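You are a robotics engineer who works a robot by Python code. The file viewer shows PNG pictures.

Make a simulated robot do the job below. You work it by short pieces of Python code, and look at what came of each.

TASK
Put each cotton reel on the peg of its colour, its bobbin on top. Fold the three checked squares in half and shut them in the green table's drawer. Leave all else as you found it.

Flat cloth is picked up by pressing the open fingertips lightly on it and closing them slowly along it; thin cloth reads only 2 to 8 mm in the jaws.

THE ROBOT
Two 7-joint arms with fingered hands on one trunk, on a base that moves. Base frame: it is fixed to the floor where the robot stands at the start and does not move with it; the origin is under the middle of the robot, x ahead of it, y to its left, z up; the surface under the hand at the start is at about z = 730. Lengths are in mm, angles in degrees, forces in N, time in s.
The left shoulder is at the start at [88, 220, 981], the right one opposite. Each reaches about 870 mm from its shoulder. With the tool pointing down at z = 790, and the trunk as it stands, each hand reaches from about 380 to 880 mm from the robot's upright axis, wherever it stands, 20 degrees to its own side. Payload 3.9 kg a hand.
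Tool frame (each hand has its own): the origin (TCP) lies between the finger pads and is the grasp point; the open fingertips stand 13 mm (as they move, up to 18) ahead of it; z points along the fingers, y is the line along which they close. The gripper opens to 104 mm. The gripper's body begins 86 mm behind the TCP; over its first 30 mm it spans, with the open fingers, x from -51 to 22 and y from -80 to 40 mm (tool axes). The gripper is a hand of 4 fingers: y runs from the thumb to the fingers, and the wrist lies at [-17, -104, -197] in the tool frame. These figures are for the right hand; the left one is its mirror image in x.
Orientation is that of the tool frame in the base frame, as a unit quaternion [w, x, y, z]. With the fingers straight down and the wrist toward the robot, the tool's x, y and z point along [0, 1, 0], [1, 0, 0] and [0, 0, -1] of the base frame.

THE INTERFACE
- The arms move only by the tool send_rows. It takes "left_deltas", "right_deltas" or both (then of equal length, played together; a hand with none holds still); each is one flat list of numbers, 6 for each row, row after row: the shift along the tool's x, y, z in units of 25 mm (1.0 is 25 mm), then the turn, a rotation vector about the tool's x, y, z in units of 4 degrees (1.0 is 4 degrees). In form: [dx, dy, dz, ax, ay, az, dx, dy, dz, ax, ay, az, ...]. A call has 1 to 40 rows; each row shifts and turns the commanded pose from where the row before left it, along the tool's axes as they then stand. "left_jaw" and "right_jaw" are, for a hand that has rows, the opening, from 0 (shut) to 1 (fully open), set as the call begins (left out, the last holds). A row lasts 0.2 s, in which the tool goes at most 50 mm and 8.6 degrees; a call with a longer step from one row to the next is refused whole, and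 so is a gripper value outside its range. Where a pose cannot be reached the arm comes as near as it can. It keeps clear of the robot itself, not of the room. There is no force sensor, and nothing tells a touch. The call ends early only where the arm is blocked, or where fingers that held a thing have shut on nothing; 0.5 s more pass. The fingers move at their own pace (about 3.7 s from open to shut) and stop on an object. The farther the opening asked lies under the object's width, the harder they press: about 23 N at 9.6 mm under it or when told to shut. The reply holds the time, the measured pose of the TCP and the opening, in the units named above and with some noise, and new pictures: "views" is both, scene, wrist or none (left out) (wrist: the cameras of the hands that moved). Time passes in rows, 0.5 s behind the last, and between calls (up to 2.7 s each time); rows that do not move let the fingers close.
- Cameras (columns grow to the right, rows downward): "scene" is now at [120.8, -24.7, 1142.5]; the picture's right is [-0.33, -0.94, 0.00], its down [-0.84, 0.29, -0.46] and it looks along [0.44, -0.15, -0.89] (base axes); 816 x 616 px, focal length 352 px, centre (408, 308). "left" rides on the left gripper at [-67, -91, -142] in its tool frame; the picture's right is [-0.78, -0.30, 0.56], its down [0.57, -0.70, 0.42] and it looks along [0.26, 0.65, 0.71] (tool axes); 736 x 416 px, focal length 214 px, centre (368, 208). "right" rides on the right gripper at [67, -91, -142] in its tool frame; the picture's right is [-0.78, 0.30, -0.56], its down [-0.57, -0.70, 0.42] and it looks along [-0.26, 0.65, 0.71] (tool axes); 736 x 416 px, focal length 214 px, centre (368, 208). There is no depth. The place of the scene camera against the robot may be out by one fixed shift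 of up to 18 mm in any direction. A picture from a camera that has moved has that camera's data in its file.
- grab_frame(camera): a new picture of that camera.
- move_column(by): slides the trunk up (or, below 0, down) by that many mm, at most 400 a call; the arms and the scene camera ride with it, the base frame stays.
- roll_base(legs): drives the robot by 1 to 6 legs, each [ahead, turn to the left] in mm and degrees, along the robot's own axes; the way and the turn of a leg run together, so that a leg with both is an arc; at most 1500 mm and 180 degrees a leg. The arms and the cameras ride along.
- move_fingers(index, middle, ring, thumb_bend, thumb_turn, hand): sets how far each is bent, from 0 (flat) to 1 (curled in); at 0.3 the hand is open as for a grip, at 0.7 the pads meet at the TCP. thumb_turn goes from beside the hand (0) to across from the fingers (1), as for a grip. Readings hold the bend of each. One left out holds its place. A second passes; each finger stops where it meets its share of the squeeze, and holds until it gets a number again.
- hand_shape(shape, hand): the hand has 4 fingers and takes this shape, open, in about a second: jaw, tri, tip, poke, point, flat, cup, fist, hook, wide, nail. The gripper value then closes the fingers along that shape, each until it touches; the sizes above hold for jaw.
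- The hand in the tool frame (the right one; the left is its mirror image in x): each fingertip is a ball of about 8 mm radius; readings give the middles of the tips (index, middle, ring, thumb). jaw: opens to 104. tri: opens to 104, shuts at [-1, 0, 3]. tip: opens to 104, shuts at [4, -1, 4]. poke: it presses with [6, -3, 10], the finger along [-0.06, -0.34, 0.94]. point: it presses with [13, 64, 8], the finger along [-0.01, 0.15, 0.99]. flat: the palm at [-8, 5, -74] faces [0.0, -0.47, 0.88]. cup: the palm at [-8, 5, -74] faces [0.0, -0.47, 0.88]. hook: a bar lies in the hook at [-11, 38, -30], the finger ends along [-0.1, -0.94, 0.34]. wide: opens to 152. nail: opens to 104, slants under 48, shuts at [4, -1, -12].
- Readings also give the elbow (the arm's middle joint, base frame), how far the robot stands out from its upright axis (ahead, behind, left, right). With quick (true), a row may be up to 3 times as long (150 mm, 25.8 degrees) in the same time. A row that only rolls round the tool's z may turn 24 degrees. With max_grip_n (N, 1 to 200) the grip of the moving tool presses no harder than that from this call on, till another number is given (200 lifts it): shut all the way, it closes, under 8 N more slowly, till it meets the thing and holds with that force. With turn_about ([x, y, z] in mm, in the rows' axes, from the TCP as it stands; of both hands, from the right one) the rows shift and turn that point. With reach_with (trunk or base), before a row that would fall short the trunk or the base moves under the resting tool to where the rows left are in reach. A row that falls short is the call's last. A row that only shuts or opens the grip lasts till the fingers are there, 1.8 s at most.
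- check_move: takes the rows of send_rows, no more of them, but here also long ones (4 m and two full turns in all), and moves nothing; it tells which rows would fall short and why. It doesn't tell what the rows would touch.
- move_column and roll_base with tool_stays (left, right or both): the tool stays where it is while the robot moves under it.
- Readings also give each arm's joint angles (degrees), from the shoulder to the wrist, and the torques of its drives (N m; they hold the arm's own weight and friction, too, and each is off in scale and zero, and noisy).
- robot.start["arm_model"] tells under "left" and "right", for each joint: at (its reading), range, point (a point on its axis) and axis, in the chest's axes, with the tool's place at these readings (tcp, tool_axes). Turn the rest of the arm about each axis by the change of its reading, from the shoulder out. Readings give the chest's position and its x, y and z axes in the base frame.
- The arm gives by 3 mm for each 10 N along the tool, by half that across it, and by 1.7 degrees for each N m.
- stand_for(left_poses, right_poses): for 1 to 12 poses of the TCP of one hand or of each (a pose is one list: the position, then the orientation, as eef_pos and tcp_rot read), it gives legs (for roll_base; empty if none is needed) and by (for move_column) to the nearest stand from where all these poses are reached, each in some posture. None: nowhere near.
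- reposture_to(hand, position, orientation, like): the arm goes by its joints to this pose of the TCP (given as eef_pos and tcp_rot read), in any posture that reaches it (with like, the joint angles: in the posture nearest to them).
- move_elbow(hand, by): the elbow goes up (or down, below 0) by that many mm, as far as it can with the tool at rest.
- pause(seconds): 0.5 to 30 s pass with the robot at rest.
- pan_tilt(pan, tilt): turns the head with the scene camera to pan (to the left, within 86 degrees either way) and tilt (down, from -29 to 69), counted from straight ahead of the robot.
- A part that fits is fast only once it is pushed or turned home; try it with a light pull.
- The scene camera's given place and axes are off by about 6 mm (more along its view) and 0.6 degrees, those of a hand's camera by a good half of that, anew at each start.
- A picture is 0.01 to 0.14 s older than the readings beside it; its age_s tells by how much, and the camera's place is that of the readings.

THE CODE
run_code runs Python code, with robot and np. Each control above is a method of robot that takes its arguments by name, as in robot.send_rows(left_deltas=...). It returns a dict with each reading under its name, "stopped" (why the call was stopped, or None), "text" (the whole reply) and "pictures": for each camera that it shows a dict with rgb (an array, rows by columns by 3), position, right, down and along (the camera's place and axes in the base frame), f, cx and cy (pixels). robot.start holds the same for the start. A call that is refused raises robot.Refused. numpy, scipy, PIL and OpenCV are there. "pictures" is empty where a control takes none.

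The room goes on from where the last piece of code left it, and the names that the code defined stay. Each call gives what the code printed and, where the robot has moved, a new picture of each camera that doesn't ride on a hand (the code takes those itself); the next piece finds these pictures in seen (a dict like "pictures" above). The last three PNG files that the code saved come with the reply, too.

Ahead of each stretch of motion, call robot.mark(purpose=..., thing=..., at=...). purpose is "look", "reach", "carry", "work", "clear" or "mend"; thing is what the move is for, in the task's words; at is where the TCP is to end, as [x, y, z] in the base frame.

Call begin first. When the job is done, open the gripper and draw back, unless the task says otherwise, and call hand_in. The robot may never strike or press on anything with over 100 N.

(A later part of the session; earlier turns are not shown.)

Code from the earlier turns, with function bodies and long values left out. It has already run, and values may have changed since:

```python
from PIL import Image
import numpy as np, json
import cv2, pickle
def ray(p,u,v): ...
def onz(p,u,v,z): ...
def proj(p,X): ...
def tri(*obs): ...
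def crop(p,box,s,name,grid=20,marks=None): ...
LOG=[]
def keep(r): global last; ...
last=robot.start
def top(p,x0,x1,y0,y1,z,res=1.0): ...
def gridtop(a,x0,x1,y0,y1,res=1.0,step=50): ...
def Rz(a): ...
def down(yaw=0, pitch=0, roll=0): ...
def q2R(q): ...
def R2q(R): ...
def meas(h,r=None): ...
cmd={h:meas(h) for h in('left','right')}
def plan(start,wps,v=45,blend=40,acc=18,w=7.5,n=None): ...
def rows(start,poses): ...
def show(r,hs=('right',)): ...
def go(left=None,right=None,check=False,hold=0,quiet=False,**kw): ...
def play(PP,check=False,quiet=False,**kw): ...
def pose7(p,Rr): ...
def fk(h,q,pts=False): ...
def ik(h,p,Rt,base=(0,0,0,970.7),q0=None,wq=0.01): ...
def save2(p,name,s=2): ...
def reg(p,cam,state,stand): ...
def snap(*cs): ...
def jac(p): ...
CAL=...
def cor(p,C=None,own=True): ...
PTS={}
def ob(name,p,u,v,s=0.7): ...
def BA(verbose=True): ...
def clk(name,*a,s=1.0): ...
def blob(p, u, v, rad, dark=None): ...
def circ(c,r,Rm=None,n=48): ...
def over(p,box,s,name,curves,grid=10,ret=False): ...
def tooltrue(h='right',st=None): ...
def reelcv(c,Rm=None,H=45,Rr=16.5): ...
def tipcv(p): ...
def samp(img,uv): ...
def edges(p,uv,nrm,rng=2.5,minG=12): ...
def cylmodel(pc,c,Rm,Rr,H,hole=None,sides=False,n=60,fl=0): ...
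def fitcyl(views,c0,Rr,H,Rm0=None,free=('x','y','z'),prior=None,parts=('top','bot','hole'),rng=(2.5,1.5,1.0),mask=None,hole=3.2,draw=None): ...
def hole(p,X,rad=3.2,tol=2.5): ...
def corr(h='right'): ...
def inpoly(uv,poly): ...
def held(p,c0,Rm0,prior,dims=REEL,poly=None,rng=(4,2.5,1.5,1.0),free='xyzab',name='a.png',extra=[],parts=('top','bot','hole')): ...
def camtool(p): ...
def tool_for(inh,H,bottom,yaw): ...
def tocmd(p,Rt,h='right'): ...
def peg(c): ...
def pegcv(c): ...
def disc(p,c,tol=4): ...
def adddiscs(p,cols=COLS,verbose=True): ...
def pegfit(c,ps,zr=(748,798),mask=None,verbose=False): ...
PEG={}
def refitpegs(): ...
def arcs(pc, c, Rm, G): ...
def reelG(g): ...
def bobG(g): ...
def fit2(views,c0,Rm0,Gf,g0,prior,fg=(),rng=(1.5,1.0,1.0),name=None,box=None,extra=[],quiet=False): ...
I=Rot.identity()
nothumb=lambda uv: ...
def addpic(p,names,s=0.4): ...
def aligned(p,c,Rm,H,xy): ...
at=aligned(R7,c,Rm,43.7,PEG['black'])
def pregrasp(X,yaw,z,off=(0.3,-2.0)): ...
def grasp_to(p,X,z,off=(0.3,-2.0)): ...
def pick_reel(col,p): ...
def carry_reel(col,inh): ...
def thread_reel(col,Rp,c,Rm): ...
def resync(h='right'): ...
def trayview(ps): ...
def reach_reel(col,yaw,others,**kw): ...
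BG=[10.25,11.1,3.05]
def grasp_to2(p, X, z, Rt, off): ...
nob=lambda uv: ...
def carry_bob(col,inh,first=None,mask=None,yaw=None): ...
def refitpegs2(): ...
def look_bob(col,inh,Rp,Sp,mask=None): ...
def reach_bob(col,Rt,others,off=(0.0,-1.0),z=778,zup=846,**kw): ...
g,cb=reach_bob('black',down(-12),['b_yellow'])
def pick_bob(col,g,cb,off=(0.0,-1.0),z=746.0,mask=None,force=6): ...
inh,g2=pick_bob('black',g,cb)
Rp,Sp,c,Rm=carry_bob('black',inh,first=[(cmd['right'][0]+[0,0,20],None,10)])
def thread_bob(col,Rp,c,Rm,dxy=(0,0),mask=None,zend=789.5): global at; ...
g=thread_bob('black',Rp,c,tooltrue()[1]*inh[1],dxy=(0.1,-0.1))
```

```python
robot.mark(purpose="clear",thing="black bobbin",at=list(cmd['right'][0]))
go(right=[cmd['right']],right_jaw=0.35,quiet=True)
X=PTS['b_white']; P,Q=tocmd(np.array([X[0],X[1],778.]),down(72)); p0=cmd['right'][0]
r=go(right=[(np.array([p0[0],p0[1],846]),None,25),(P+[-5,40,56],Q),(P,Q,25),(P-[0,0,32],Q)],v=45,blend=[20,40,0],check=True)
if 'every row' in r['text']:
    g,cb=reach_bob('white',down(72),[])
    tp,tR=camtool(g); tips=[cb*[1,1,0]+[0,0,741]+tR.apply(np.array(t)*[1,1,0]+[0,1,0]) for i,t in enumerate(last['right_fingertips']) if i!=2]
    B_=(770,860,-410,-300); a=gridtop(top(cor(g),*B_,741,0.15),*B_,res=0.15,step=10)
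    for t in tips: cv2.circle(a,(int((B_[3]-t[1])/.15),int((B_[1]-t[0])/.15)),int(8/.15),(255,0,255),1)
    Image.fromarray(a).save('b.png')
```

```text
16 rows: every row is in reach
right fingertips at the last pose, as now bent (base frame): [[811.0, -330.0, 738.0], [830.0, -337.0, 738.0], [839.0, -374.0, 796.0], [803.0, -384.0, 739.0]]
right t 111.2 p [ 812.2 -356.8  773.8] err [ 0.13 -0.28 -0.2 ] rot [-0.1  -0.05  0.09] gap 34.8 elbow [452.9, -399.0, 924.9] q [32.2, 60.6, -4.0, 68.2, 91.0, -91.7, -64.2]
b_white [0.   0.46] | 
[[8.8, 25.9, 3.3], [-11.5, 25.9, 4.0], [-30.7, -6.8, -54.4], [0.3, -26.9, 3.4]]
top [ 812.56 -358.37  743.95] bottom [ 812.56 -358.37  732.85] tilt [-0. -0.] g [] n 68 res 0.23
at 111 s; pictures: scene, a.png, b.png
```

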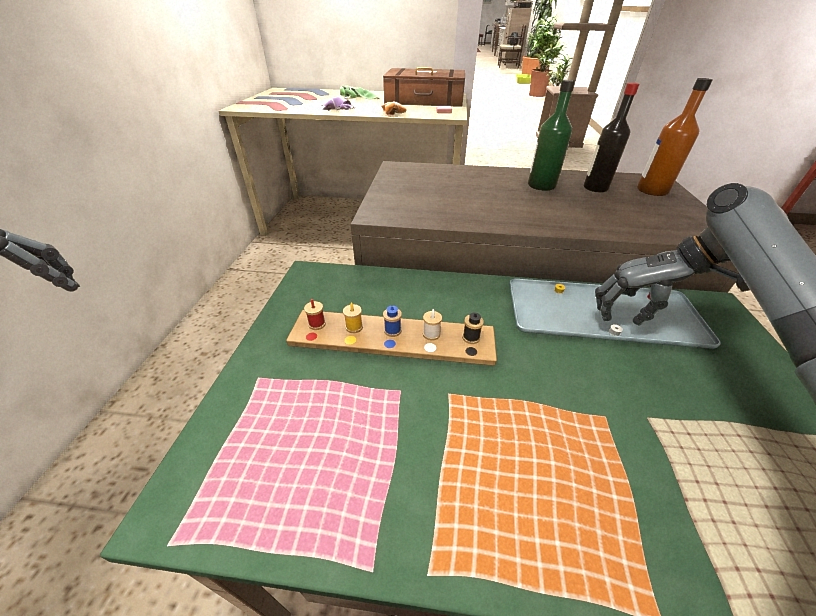

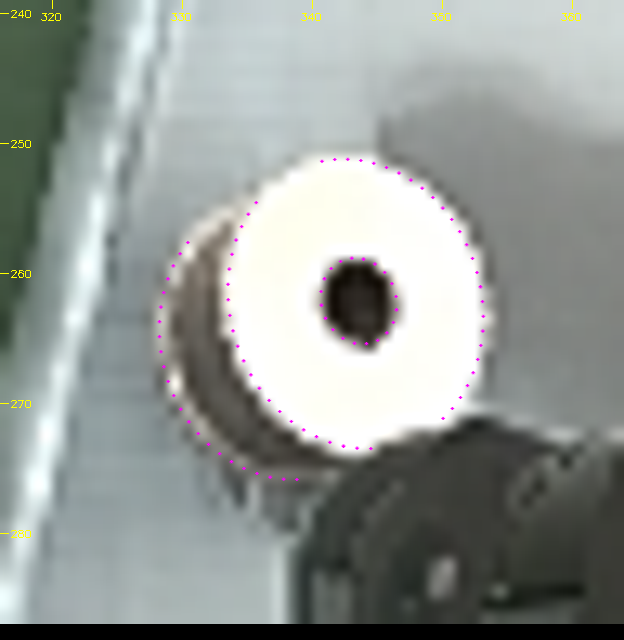

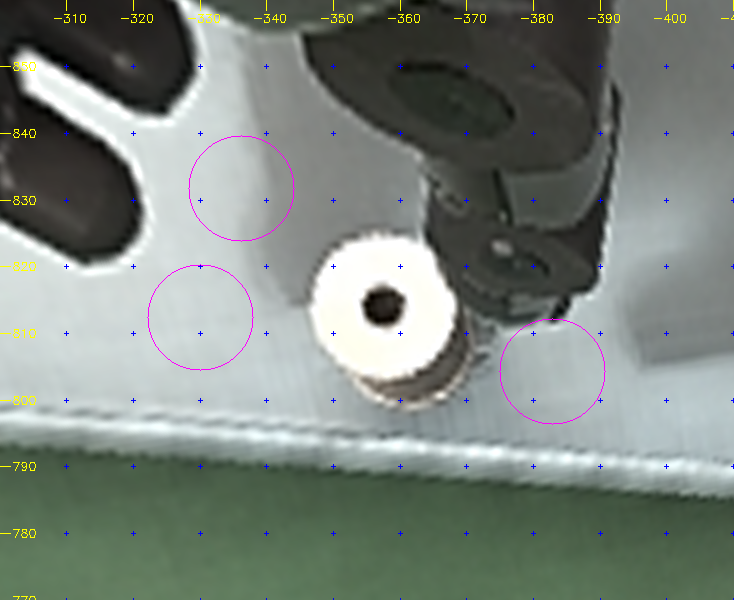

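```python
inh,g2=pick_bob('white',g,cb,off=(0.5,-1.0))
```

```text
right t 112.4 p [ 812.8 -357.7  743.4] err [ 0.57 -0.62  1.53] rot [-0.23 -0.15  0.09] gap 35.0 elbow [453.0, -394.0, 914.8] q [31.2, 58.7, -4.9, 66.1, 89.6, -89.4, -66.9]
right t 114.3 p [ 812.8 -357.9  744.3] err [ 0.57 -0.82  2.43] rot [-0.33 -0.02 -0.03] gap 3.2 elbow [453.0, -394.0, 914.8] q [31.2, 58.8, -4.9, 66.2, 89.6, -89.5, -66.8]
[[8.1, 11.7, 5.0], [-10.9, 10.3, 4.1], [-29.0, -6.8, -59.6], [-0.5, -17.1, 4.3]]
top [ 813.95 -360.3   743.96] bottom [ 814.05 -360.27  732.86] tilt [-0.5  -0.19] g [] n 44 res 0.11
in hand [-0.6  -2.05  4.64]
at 114 s; pictures: scene, b.png
```

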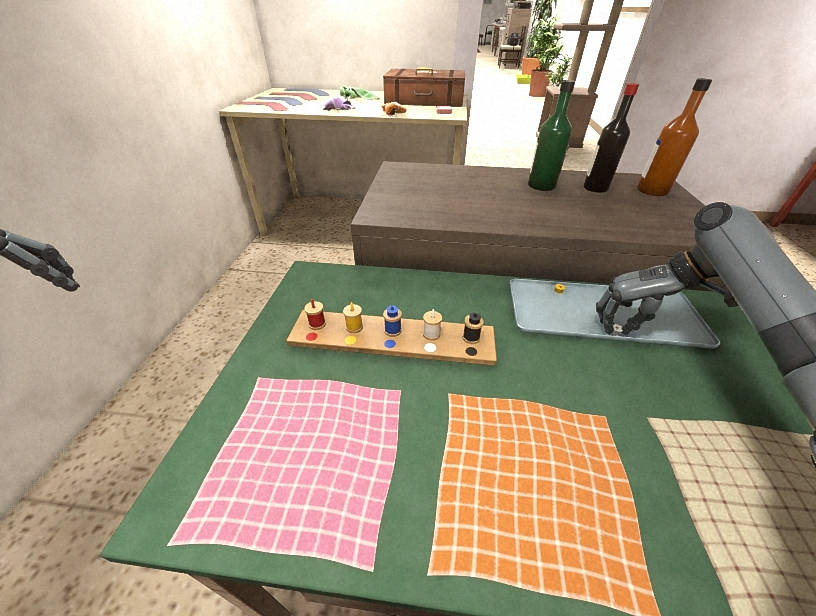

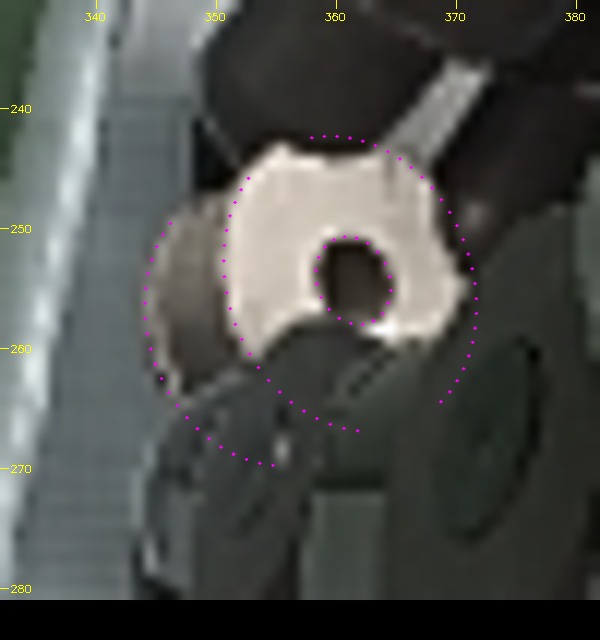

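```python
robot.mark(purpose="carry",thing="white bobbin",at=[775,5,835])
r=go(right=[(cmd['right'][0]+[0,0,24],None)],v=8); print(r['right_fingertips'])
g3=snap('right'); tp,tR=camtool(g3)
THBw=[(341,275),(343,262),(349,258),(356,255),(365,257),(367,255),(366,246),(370,236),(400,220),(400,300),(341,300)]
nobw=lambda uv:~inpoly(uv,THBw)&~inpoly(uv,[(348,236),(349,243),(356,245),(366,245),(370,236),(360,225)])
c3,Rm3=fit2([(g3,nobw,())],tp+tR.apply(inh[0]),tR*inh[1],bobG,BG,[3,3,1,4,4],name='a.png'); print(tR.inv().apply(c3-tp))
```

```text
right t 115.6 p [ 812.7 -358.4  766. ] err [ 0.47 -1.32  0.13] rot [-0.21 -0.03  0.09] gap 3.6 elbow [453.0, -397.1, 922.9] q [32.0, 60.1, -4.0, 67.4, 90.4, -91.3, -65.1]
[[7.8, 13.2, 5.2], [-10.7, 10.7, 3.8], [-30.0, -5.9, -60.8], [-0.5, -17.1, 4.3]]
top [ 813.4  -360.49  765.76] bottom [ 813.91 -360.52  754.67] tilt [-2.66  0.17] g [] n 34 res 0.09
[-0.21 -1.84  4.55]
at 116 s; pictures: scene, a.png
```

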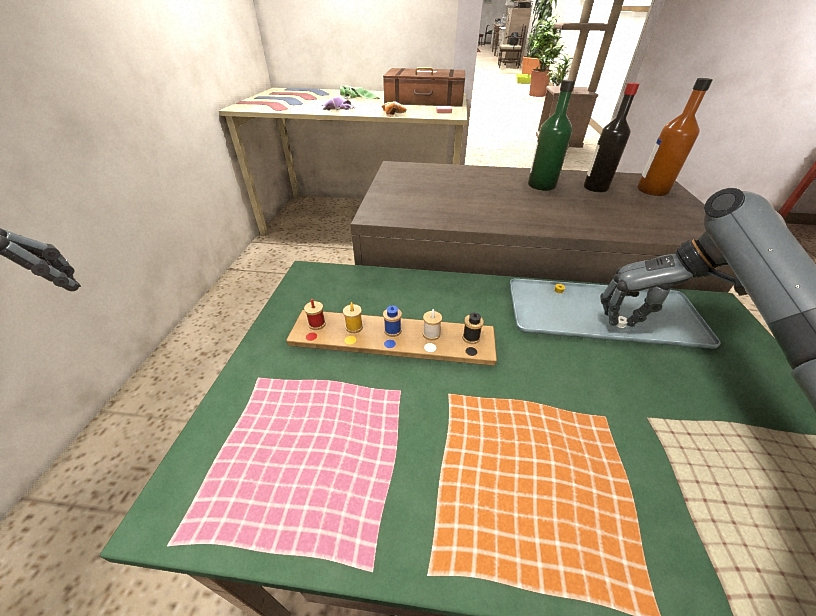

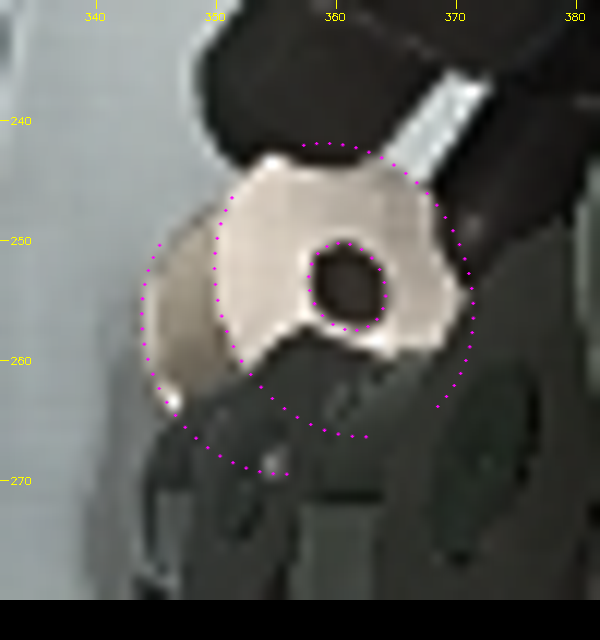

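```python
inh=(tR.inv().apply(c3-tp),inh[1])
Rp,Sp,c,Rm=carry_bob('white',inh,mask=nobw,yaw=28)
```

```text
right t 118.9 p [775.7   7.6 838.1] err [ 0.25 -0.5  -0.4 ] rot [-0.11 -0.01 -0.07] gap 4.8 elbow [505.0, -313.1, 893.1] q [43.5, 44.2, -34.1, 112.7, 44.3, -84.5, 37.1]
56 black [ 0.1  -0.03] 10.84 | 56 blue [0.1 0. ] 10.85 | 56 yellow [ 0.06 -0.06] 10.86 | 56 red [ 0.04 -0.07] 10.83 | 
gap 4.8
top [775.41   5.44 838.25] bottom [775.67   5.25 827.15] tilt [-1.35  0.98] g [] n 33 res 0.11
pred [775.22   5.46 838.17] peg [775.18   4.75]
at 119 s; pictures: scene, a.png
```

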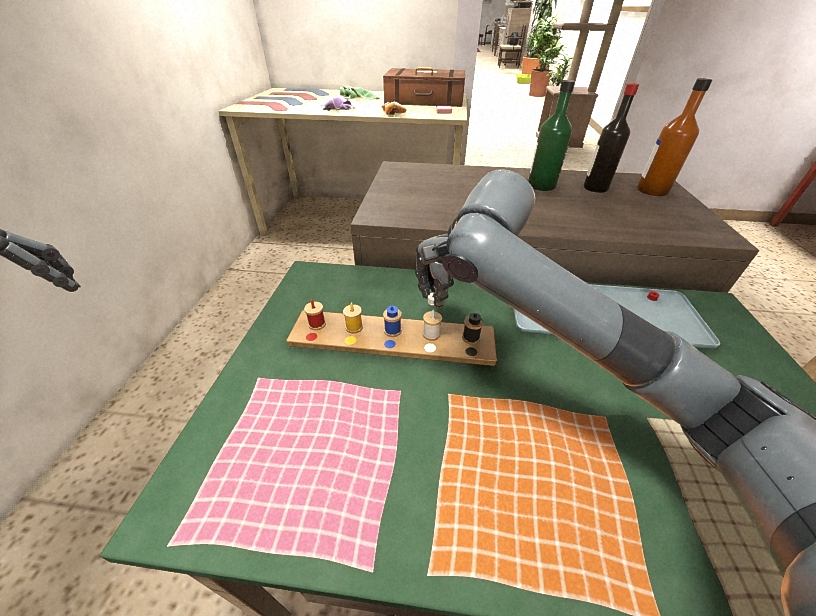

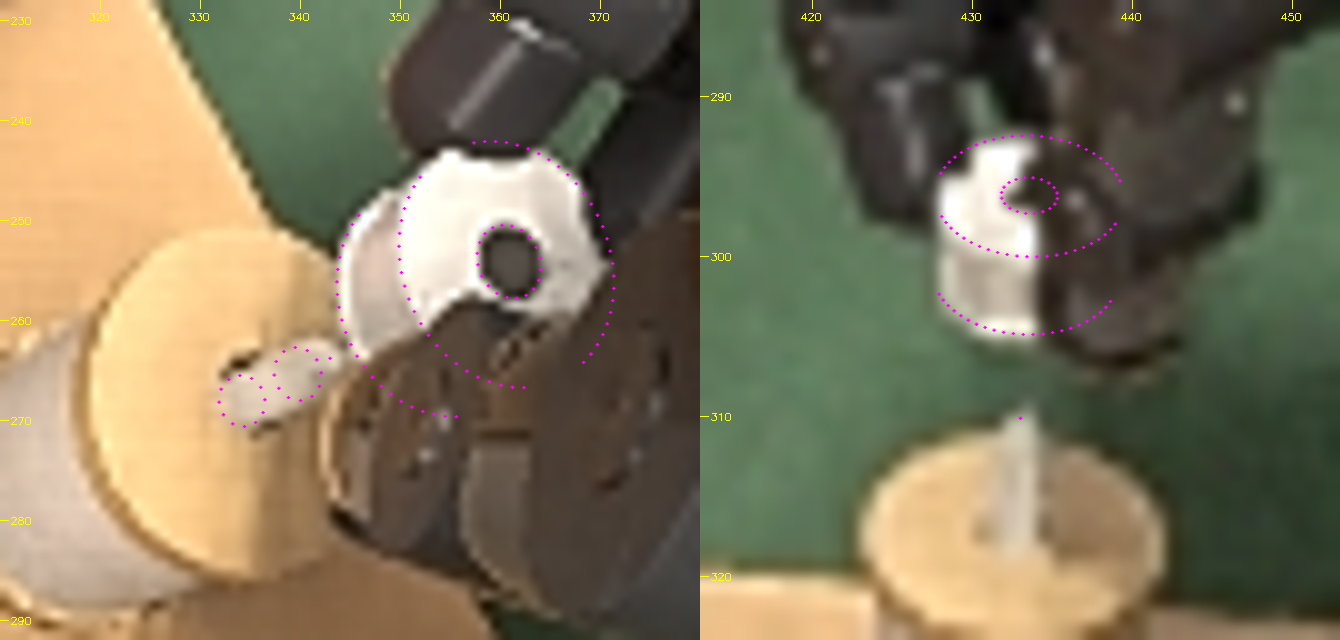

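```python
g=thread_bob('white',Rp,c,Rm,dxy=(0.1,-0.1),mask=nobw)
```

```text
right t 120.8 p [775.8   7.1 801.4] err [ 0.38 -0.13  0.57] rot [-0.02 -0.   -0.08] gap 4.9 elbow [492.9, -317.0, 878.2] q [39.9, 43.5, -35.3, 111.3, 42.8, -80.4, 36.5]
top [775.53   4.93 801.57] bottom [775.61   4.82 790.47] tilt [-0.38  0.59] g [] n 20 res 0.11
moved in hand [-0.26 -0.09 -0.02]
at 121 s; pictures: scene, b.png
```

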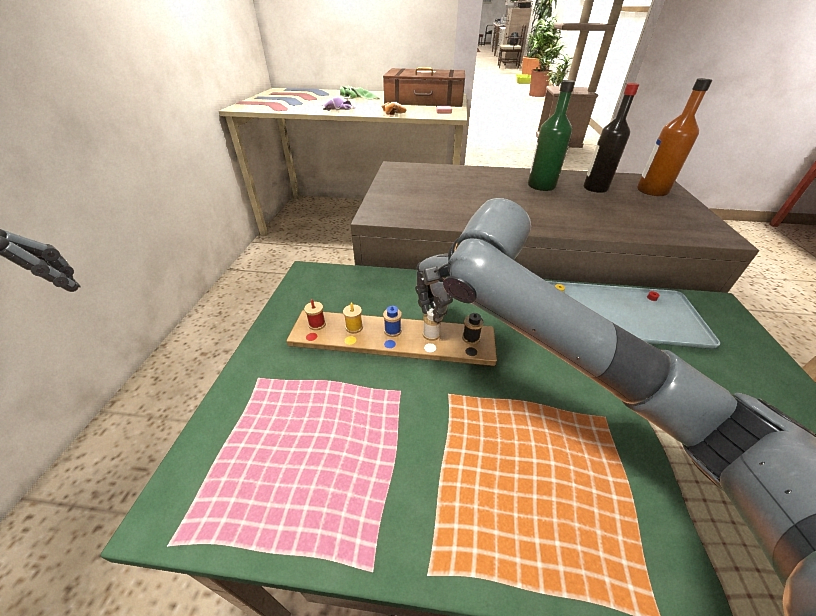

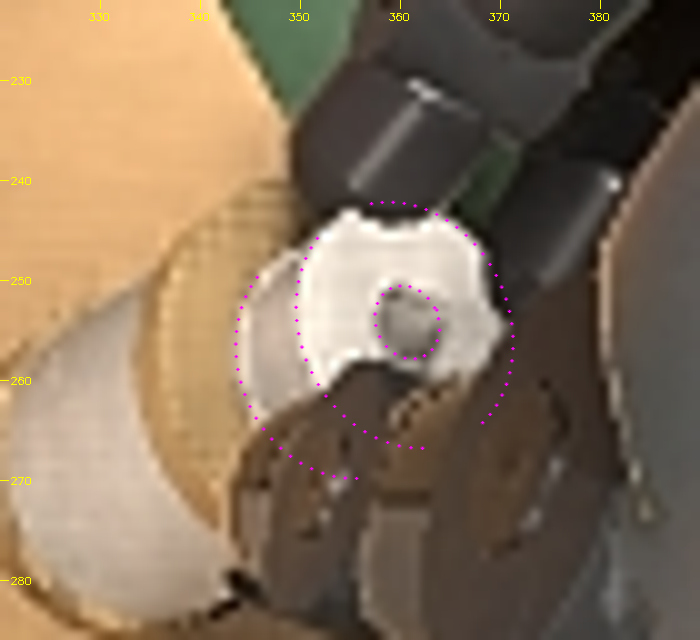

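```python
robot.mark(purpose="clear",thing="white bobbin",at=list(cmd['right'][0]))
go(right=[cmd['right']],right_jaw=0.32,quiet=True)
for base in [(156,14,22,1019.6),(171,18,20,1019.6),(186,21,16,1019.6),(196,21,10,1019.6)]:
    print(base)
    for p,y in [([943,-285,742],-90),([928,-485,742],-89),([928,-485,800],-89),([943,-285,830],-90)]:
        q,e,el=ik('right',p,down(y),base,q0=[40,55,-15,55,25,-90,90],wq=0.02); print('  ',p,y,q.round(0),round(e,1),el.round(0))
cand=[p for p in LOG if p['cam']=='right' and abs(p['state']['right_eef_pos'][1]+357)<3 and p['state']['right_eef_pos'][0]<820]
save2(cand[0],'a.png'); gside=cand[0]
```

```text
(156, 14, 22, 1019.6)
   [943, -285, 742] -90 [  50.   44.  -25.   45.   17. -102.  105.] 0.0 [ 580. -222.  918.]
   [928, -485, 742] -89 [ 52.  56. -31.  23.  28. -80.  88.] 0.1 [ 579. -266.  957.]
   [928, -485, 800] -89 [ 51.  59. -24.  31.  24. -88.  86.] 0.0 [ 575. -283.  970.]
   [943, -285, 830] -90 [  55.   48.  -23.   49.   17. -110.  101.] 0.0 [ 589. -230.  949.]
(171, 18, 20, 1019.6)
   [943, -285, 742] -90 [  48.   43.  -24.   50.   17. -104.  106.] 0.0 [ 582. -234.  909.]
   [928, -485, 742] -89 [ 46.  56. -23.  34.  23. -85.  90.] 0.0 [ 571. -291.  939.]
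   [928, -485, 800] -89 [ 47.  59. -21.  39.  23. -91.  87.] 0.0 [ 571. -302.  957.]
   [943, -285, 830] -90 [  53.   47.  -23.   54.   17. -113.  101.] 0.0 [ 593. -240.  940.]
(186, 21, 16, 1019.6)
   [943, -285, 742] -90 [  50.   39.  -26.   51.   16. -105.  106.] 0.0 [ 584. -239.  906.]
   [928, -485, 742] -89 [ 46.  53. -24.  38.  21. -87.  90.] 0.0 [ 569. -303.  933.]
   [928, -485, 800] -89 [ 49.  56. -22.  43.  21. -93.  88.] 0.0 [ 570. -313.  951.]
   [943, -285, 830] -90 [  56.   48.  -33.   58.   27. -113.  106.] 0.0 [ 594. -261.  951.]
(196, 21, 10, 1019.6)
   [943, -285, 742] -90 [  56.   32.  -31.   46.   15. -103.  106.] 0.0 [ 582. -234.  915.]
   [928, -485, 742] -89 [ 54.  46. -29.  34.  20. -86.  90.] 0.0 [ 569. -300.  939.]
   [928, -485, 800] -89 [ 56.  49. -27.  39.  20. -92.  88.] 0.0 [ 569. -311.  956.]
   [943, -285, 830] -90 [  61.   36.  -29.   50.   16. -112.  102.] 0.0 [ 592. -242.  946.]
at 122 s; pictures: scene, a.png
```

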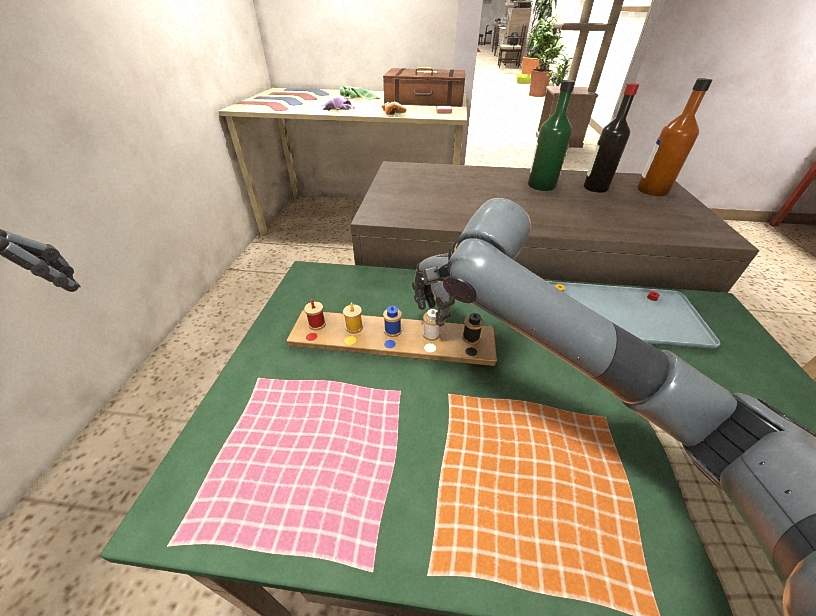

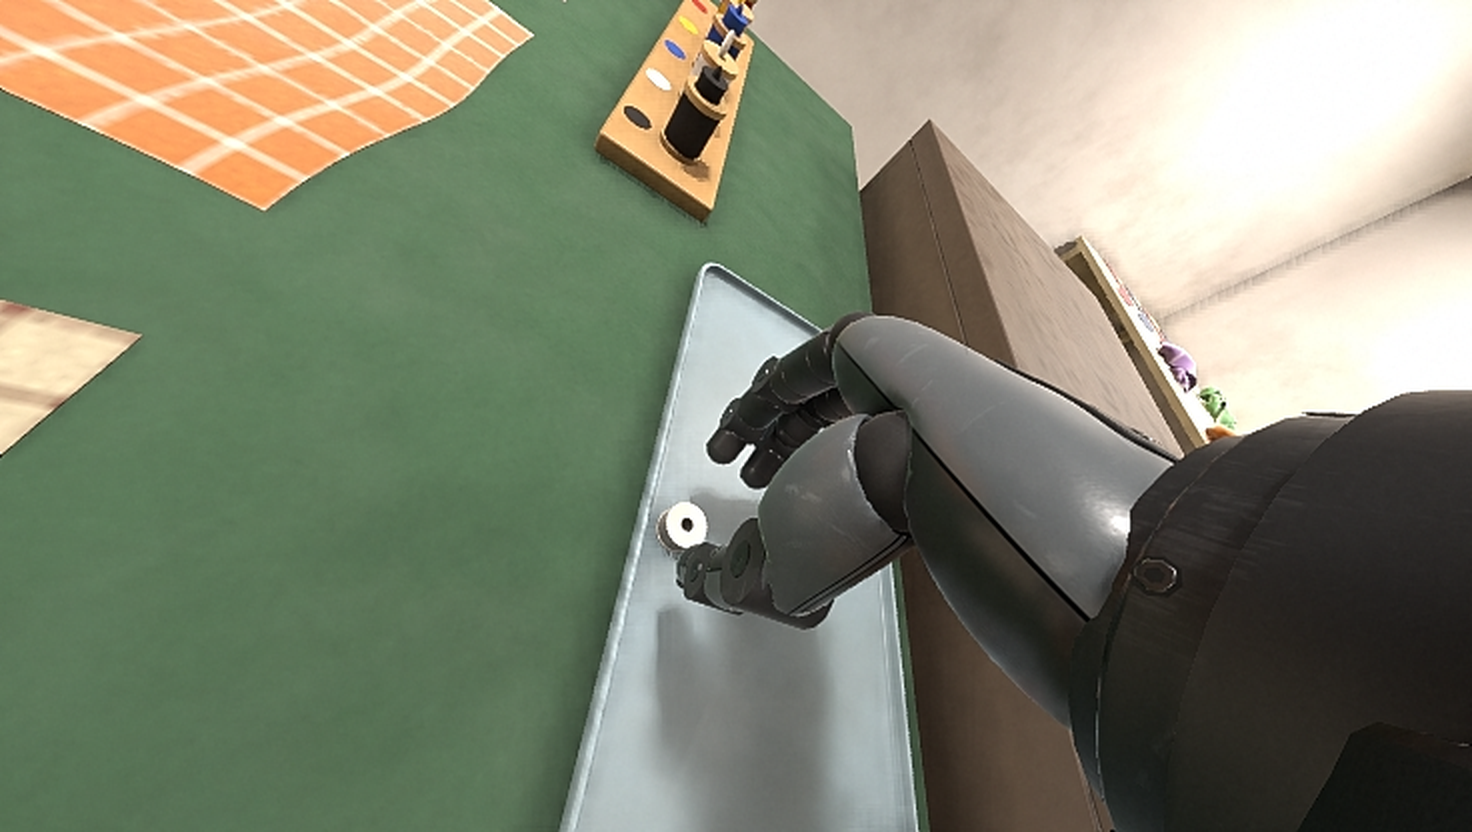

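```python
p0=cmd['right'][0]
robot.mark(purpose="clear",thing="white bobbin",at=[p0[0]+10,p0[1]-25,850])
go(right=[(np.array([p0[0],p0[1],838]),None,25),(np.array([p0[0]+10,p0[1]-25,850]),down(18))],blend=12)
robot.mark(purpose="reach",thing="yellow bobbin",at=list(cmd['right'][0]))
r=keep(robot.roll_base(legs=[[12,12]],tool_stays='right'))
print(r['stopped'],r['clock'],r['robot x, y, heading'],r['chest position'],r['right_eef_pos'],r['right_joint angles'],r['stands out'])
for h in cmd: cmd[h]=meas(h)
STAND=2; CAL['stand2']=np.zeros(4)
Rn,Sn=snap('right','scene'); adddiscs(Rn); adddiscs(Sn); BA()
X=PTS['b_yellow']; P,Q=tocmd(np.array([X[0],X[1],778.]),down(-90)); p0=cmd['right'][0]
r=go(right=[(P+[-30,35,50],down(-80)),(P,Q,25),(P-[0,0,32],Q)],v=45,blend=[35,0],check=True)
```

```text
right t 123.4 p [786.  -18.5 850.1] err [ 0.58 -0.73  0.1 ] rot [-0.12  0.23 -0.02] gap 31.9 elbow [503.2, -319.0, 893.9] q [42.9, 45.3, -32.6, 113.4, 40.2, -88.3, 44.8]
None 126.2 [168.2, 14.6, 22.2] [167.8, 17.2, 1020.6] [785.9, -20.1, 849.3] [23.2, 58.6, -15.3, 126.2, 43.0, -89.1, 47.9] [630.0, 240.0, 580.0, 540.0]
59 black [0.3  0.15] 10.84 | 59 blue [0.29 0.18] 10.85 | 59 yellow [0.35 0.07] 10.9 | 59 red [0.41 0.31] 10.86 | 
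60 black [-1.65 -1.44] 10.6 | 60 blue [-1.38 -1.68] 10.65 | 60 yellow [-1.18 -1.81] 10.9 | 60 red [-0.94 -1.67] 10.53 | 
{'scene': array([-0.47,  4.39, -2.18, -0.41,  0.01, -0.48,  0.1 ,  0.  ]), 'left': array([ 2.19, -3.21, -4.13, -0.3 ,  0.13,  0.07, -0.05,  0.  ]), 'right': array([ 1.79, -0.26,  4.52, -0.07,  0.22, -0.04, -0.01,  0.  ]), 'sshift': array([-8.31,  5.29, -4.96]), 'jleft': array([ 0.1 , -0.13,  0.01,  0.31, -0.04,  0.12,  0.04]), 'jright': array([ 0.05,  0.06,  0.54,  0.18,  0.03, -0.18, -0.01]), 'stand0': array([-0.27,  0.21, -0.28, -0.03]), 'ztab': array([-1.86]), 'stand2': array([-0.1 ,  0.05,  0.1 ,  0.02])}
{0: (23, 0.18), 1: (17, 0.21), 2: (17, 0.15), 3: (22, 0.2), 4: (8, 0.35), 5: (15, 0.21), 6: (25, 0.2), 7: (21, 0.32), 9: (7, 0.04), 10: (3, 0.07), 11: (2, 0.09), 13: (6, 0.03), 14: (4, 0.06), 15: (4, 0.09), 16: (3, 0.03), 19: (7, 0.05), 22: (4, 0.04), 25: (5, 0.05), 27: (3, 0.03), 30: (5, 0.03), 32: (2, 0.05), 36: (3, 0.09), 38: (4, 0.05), 41: (2, 0.05), 45: (4, 0.02), 48: (1, 0.12), 50: (4, 0.02), 53: (1, 0.04), 56: (4, 0.02), 59: (4, 0.07), 60: (4, 0.12)}
18 rows: every row is in reach
right fingertips at the last pose, as now bent (base frame): [[951.0, -310.0, 739.0], [931.0, -309.0, 740.0], [912.0, -278.0, 797.0], [942.0, -259.0, 740.0]]
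at 126 s; pictures: scene
```

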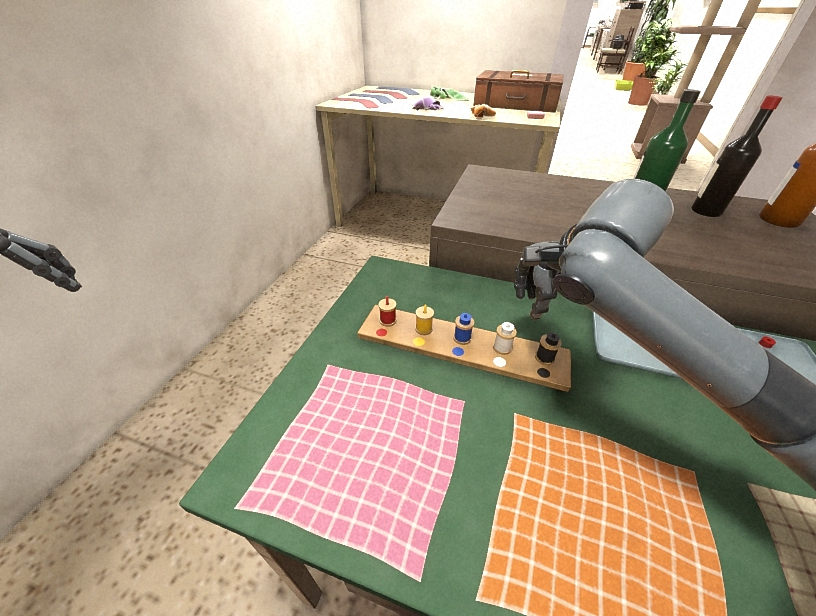

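```python
robot.mark(purpose="reach",thing="yellow bobbin",at=list(P))
r=go(right=[(P+[-30,35,50],down(-80)),(P,Q,25)],v=45,blend=[35])
g=snap('right'); addpic(g,['b_yellow']); BA(False); print(last['right_fingertips'])
cb,_=fit2([(g,lambda uv:uv[:,1]<270,())],PTS['b_yellow'],I,bobG,BG,[3,3,.5,.1,.1],name='a.png')
def rimview(g,cb,off):
    tp,tR=camtool(g); tips=[cb*[1,1,0]+[0,0,741]+tR.apply(np.array(t)*[1,1,0]-[off[0],off[1],0]) for i,t in enumerate(last['right_fingertips']) if i!=2]
    B_=(int(cb[0])-40,int(cb[0])+45,int(cb[1])-55,int(cb[1])+55); a=gridtop(top(cor(g),*B_,741,0.15),*B_,res=0.15,step=10)
    for t in tips: cv2.circle(a,(int((B_[3]-t[1])/.15),int((B_[1]-t[0])/.15)),int(8/.15),(255,0,255),1)
    Image.fromarray(a).save('b.png')
rimview(g,cb,(0,-1))
```

```text
right t 130.6 p [ 942.5 -285.2  775.8] err [0.03 0.58 0.5 ] rot [-0.14 -0.12  0.06] gap 31.9 elbow [586.1, -251.9, 929.0] q [47.5, 50.8, -28.7, 56.2, 24.8, -107.7, 107.6]
b_yellow [-0.09  0.5 ] | 
[[8.2, 25.4, 4.2], [-10.9, 24.4, 4.2], [-29.3, -7.2, -54.2], [-0.1, -25.9, 3.1]]
top [ 943.   -285.33  744.18] bottom [ 943.   -285.33  733.08] tilt [0. 0.] g [] n 66 res 0.19
at 131 s; pictures: scene, a.png, b.png
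```

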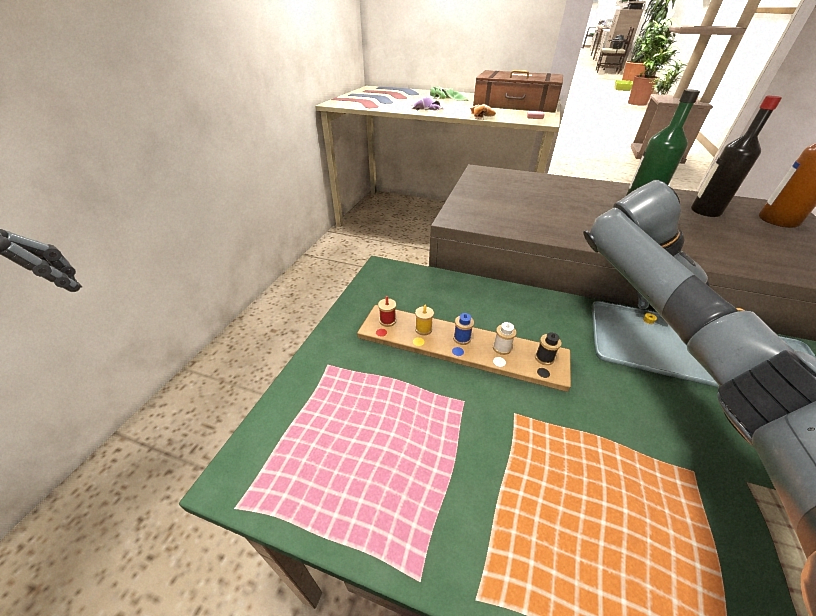

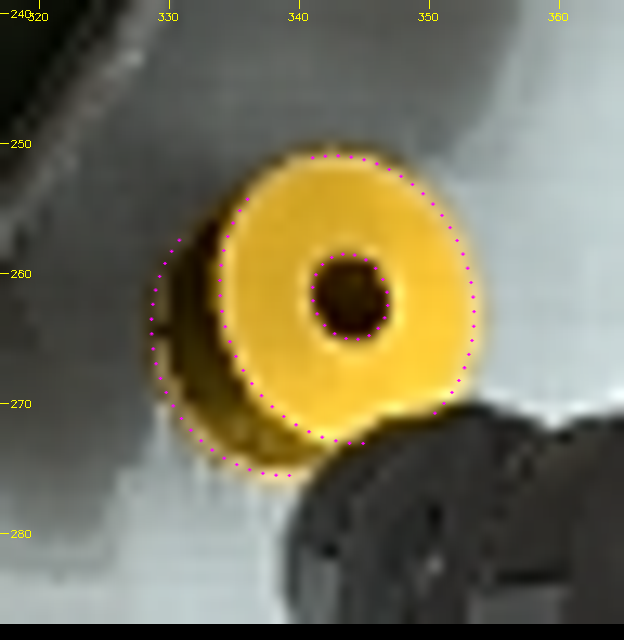

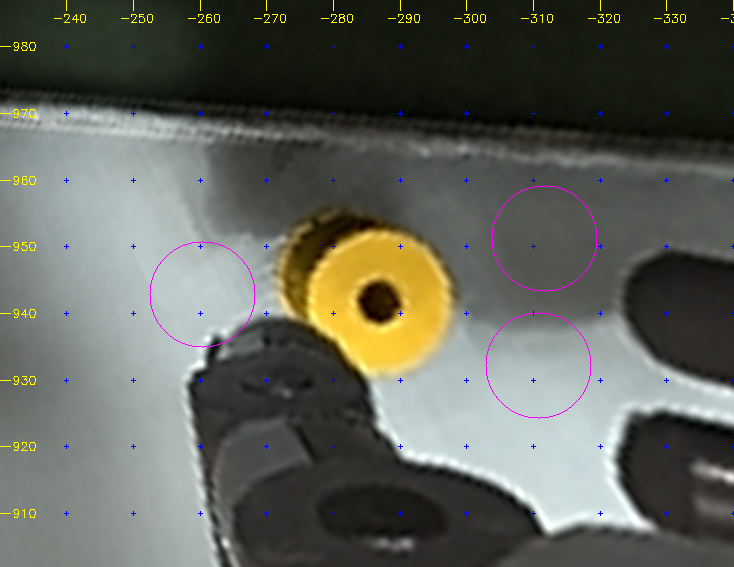

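```python
inh,g2=pick_bob('yellow',g,cb,off=(0.0,-1.0),z=746.3,mask=nobw)
```

```text
right t 131.8 p [ 942.5 -285.8  745.7] err [-0.01  1.35  2.57] rot [-0.02 -0.23  0.06] gap 32.1 elbow [583.1, -247.0, 918.1] q [46.0, 49.1, -29.2, 53.8, 24.2, -104.3, 108.8]
right t 133.5 p [ 942.9 -286.   746.1] err [0.39 1.15 2.97] rot [-0.14 -0.46  0.06] gap 7.5 elbow [583.1, -247.0, 918.1] q [46.0, 49.1, -29.2, 53.9, 24.1, -104.3, 108.8]
[[8.4, 11.7, 5.2], [-10.5, 11.2, 4.0], [-29.8, -7.7, -58.9], [-0.3, -17.8, 3.4]]
top [ 942.16 -285.16  744.19] bottom [ 941.96 -285.23  733.1 ] tilt [1.02 0.36] g [] n 22 res 0.14
in hand [-1.33 -0.5   4.47]
at 133 s; pictures: scene, b.png
```

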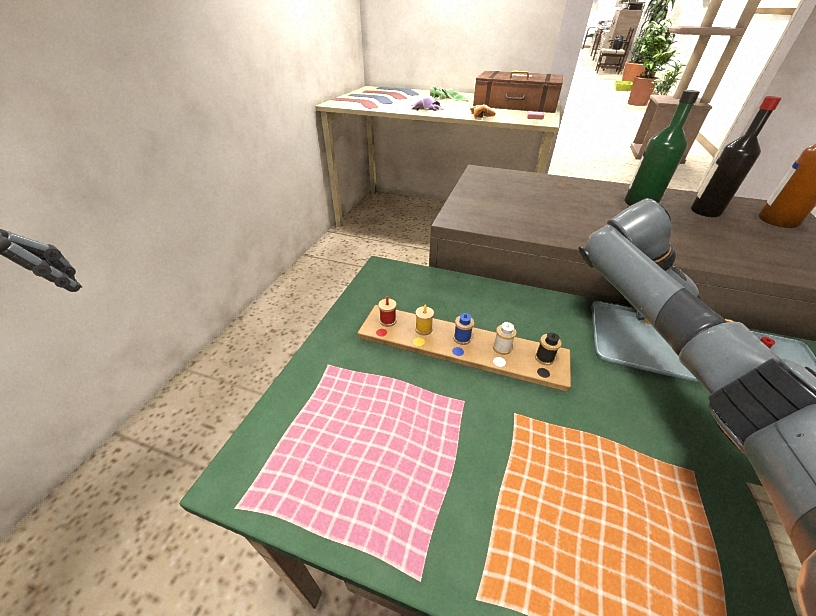

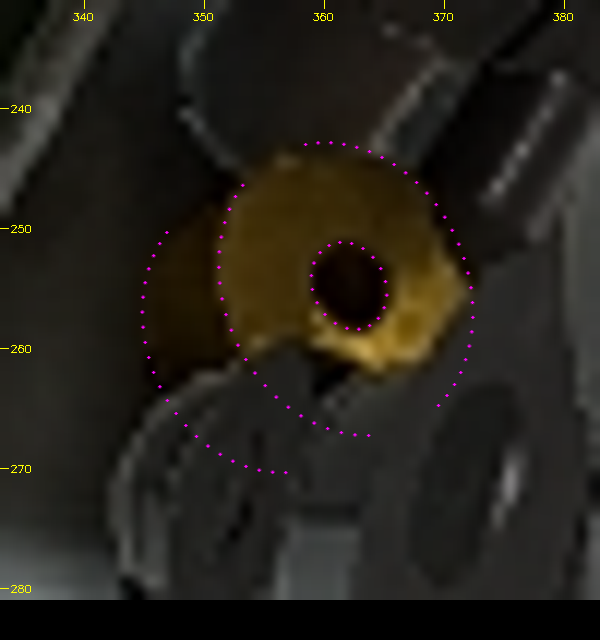

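```python
def carry_far(col,inh,mask,yaw):
    P,Q=tocmd(*tool_for(inh,BG[1],np.array([*PEG[col],806.5+20]),yaw)); p0=cmd['right'][0]
    d=(p0-P)*[1,1,0]; d/=np.linalg.norm(d)
    wp=[(p0+[0,0,24],None,9),(np.array([p0[0]-35,p0[1]+45,838]),down(-68),30),(P+d*50+[0,0,12],Q),(P,Q,22)]
    r=go(right=wp,v=42,blend=[12,35,35],check=True)
    if 'every row' not in r['text']: return None
    robot.mark(purpose="carry",thing=col+" bobbin",at=list(P))
    go(right=wp,v=42,blend=[12,35,35])
    Rp,Sp=snap('right','scene'); adddiscs(Rp); BA(False); print('gap',last['right_finger_gap'])
    refitpegs2(); return (Rp,Sp)+look_bob(col,inh,Rp,Sp,mask)
refitpegs2()
Rp,Sp,c,Rm=carry_far('yellow',inh,nobw,18)
```

```text
21 rows: every row is in reach
right fingertips at the last pose, as now bent (base frame): [[794.0, 168.0, 833.0], [799.0, 150.0, 834.0], [789.0, 125.0, 896.0], [768.0, 150.0, 834.0]]
right t 138.1 p [784.7 157.1 838. ] err [-0.56  0.92  0.37] rot [-0.07  0.17 -0.35] gap 7.4 elbow [589.0, -202.1, 904.0] q [49.6, 41.0, -42.0, 108.7, 34.8, -91.9, 61.6]
63 blue [-0.1   0.31] 10.85 | 63 yellow [-0.18  0.35] 10.91 | 63 red [-0.24  0.43] 10.86 | 
gap 7.4
top [785.25 154.19 838.03] bottom [785.2  154.19 826.93] tilt [0.25 0.02] g [] n 29 res 0.09
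pred [785.71 154.93 837.98] peg [786.24 154.23]
at 138 s; pictures: scene, a.png
```

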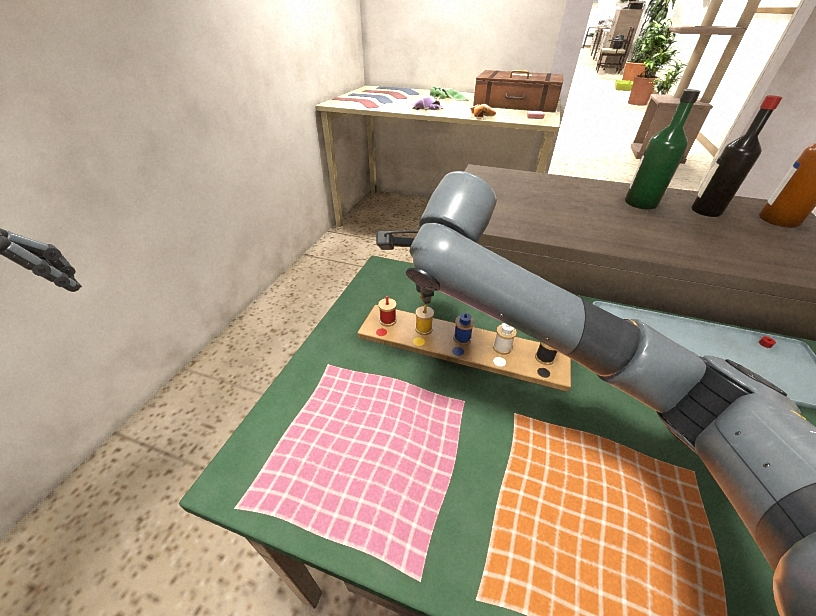

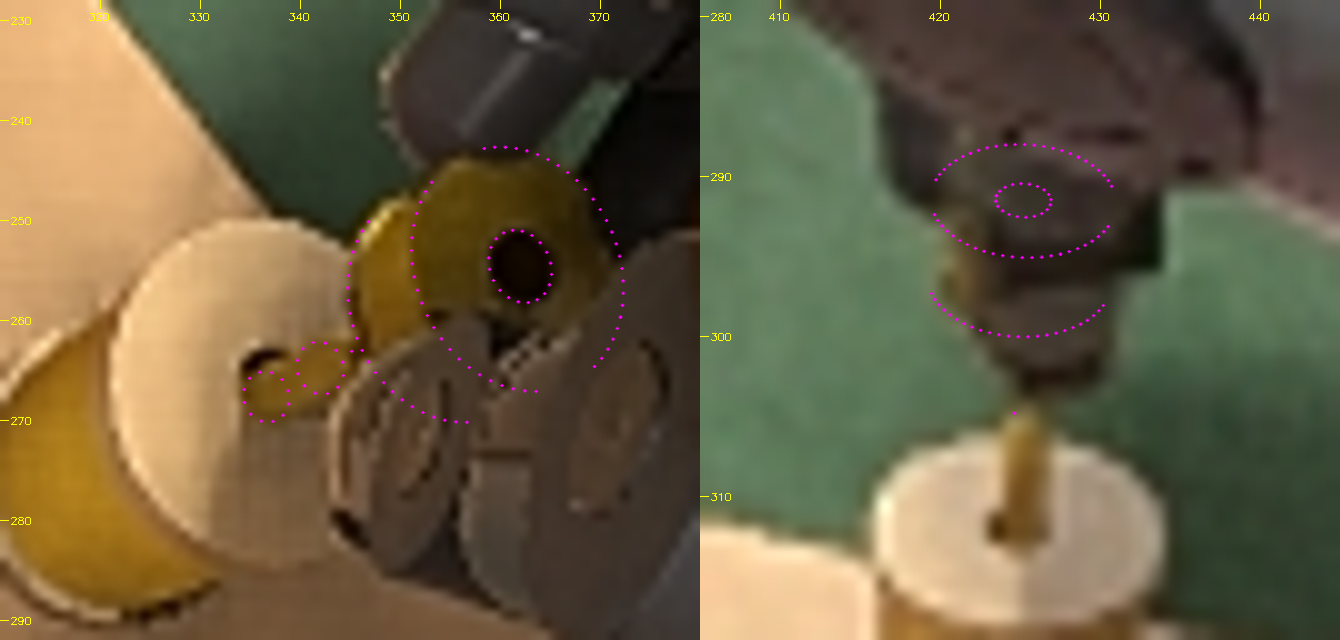

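```python
g=thread_bob('yellow',Rp,c,Rm,dxy=(0.0,-0.1),mask=nobw)
```

```text
right t 140.0 p [786.1 157.2 801.3] err [-0.14  1.09  1.1 ] rot [ 0.15 -0.04 -0.19] gap 7.3 elbow [579.9, -208.1, 888.2] q [46.2, 40.6, -44.3, 107.8, 30.9, -87.6, 62.3]
top [786.52 154.5  801.33] bottom [786.54 154.54 790.23] tilt [-0.08 -0.23] g [] n 14 res 0.05
moved in hand [-0.4  -0.06 -0.02]
at 140 s; pictures: scene, b.png
```

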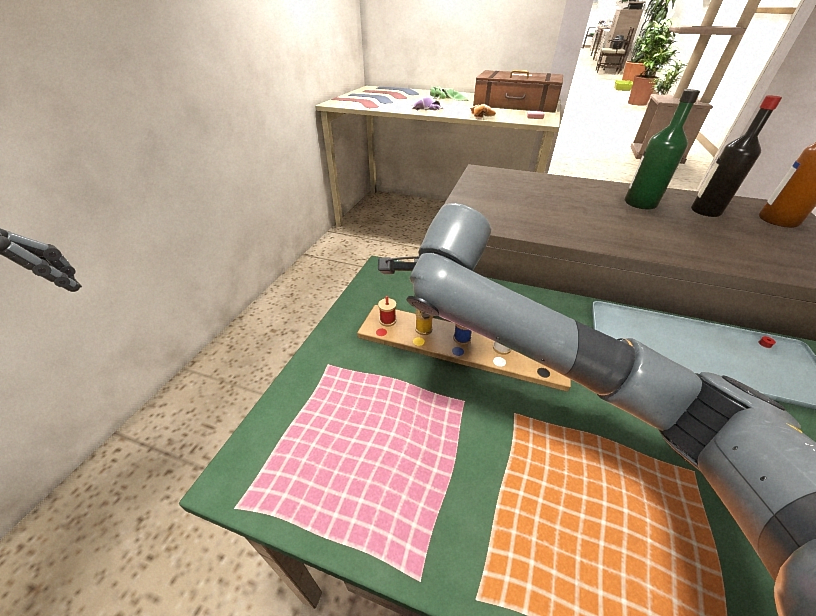

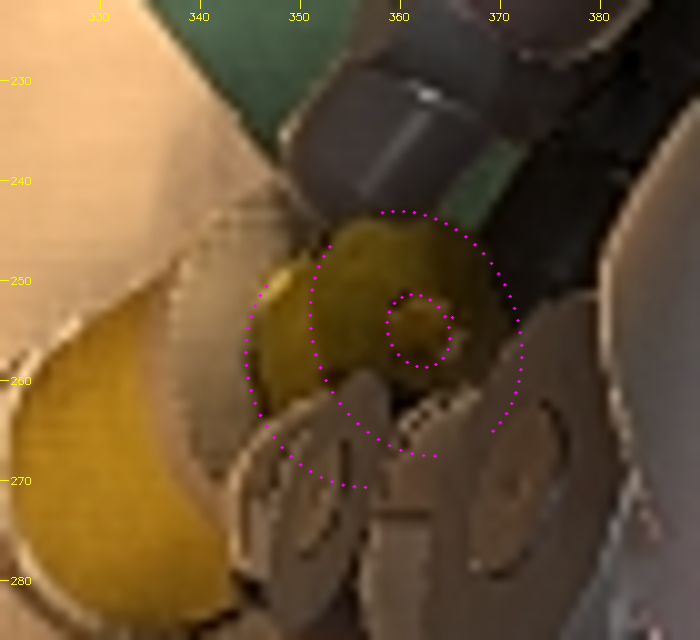

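```python
robot.mark(purpose="clear",thing="yellow bobbin",at=list(cmd['right'][0]))
go(right=[cmd['right']],right_jaw=0.32,quiet=True)
X=PTS['b_red']; P,Q=tocmd(np.array([X[0],X[1],778.]),down(-87)); p0=cmd['right'][0]
wp=[(np.array([p0[0],p0[1],848]),None,25),(P+[-30,50,55],down(-78)),(P,Q,25)]
r=go(right=wp+[(P-[0,0,33],Q)],v=45,blend=[20,35,0],check=True)
if 'every row' in r['text']:
    robot.mark(purpose="reach",thing="red bobbin",at=list(P))
    r=go(right=wp,v=45,blend=[20,35])
    g=snap('right'); addpic(g,['b_red']); BA(False); print(last['right_fingertips'])
    cb,_=fit2([(g,lambda uv:uv[:,1]<270,())],PTS['b_red'],I,bobG,BG,[3,3,.5,.1,.1],name='a.png'); rimview(g,cb,(0,-1))
```

```text
21 rows: every row is in reach
right fingertips at the last pose, as now bent (base frame): [[937.0, -511.0, 739.0], [917.0, -511.0, 739.0], [897.0, -481.0, 798.0], [926.0, -461.0, 740.0]]
right t 146.1 p [ 927.1 -486.4  776.1] err [0.19 0.57 0.57] rot [-0.07  0.12  0.37] gap 32.4 elbow [563.9, -310.2, 950.2] q [41.3, 62.6, -22.3, 42.3, 27.2, -88.3, 87.8]
b_red [-0.03 -0.05] | 
[[9.2, 24.5, 4.0], [-10.8, 23.9, 3.9], [-29.5, -7.8, -53.8], [0.8, -24.6, 2.9]]
top [ 928.05 -485.85  744.83] bottom [ 928.05 -485.85  733.73] tilt [0. 0.] g [] n 69 res 0.1
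at 146 s; pictures: scene, a.png, b.png
```

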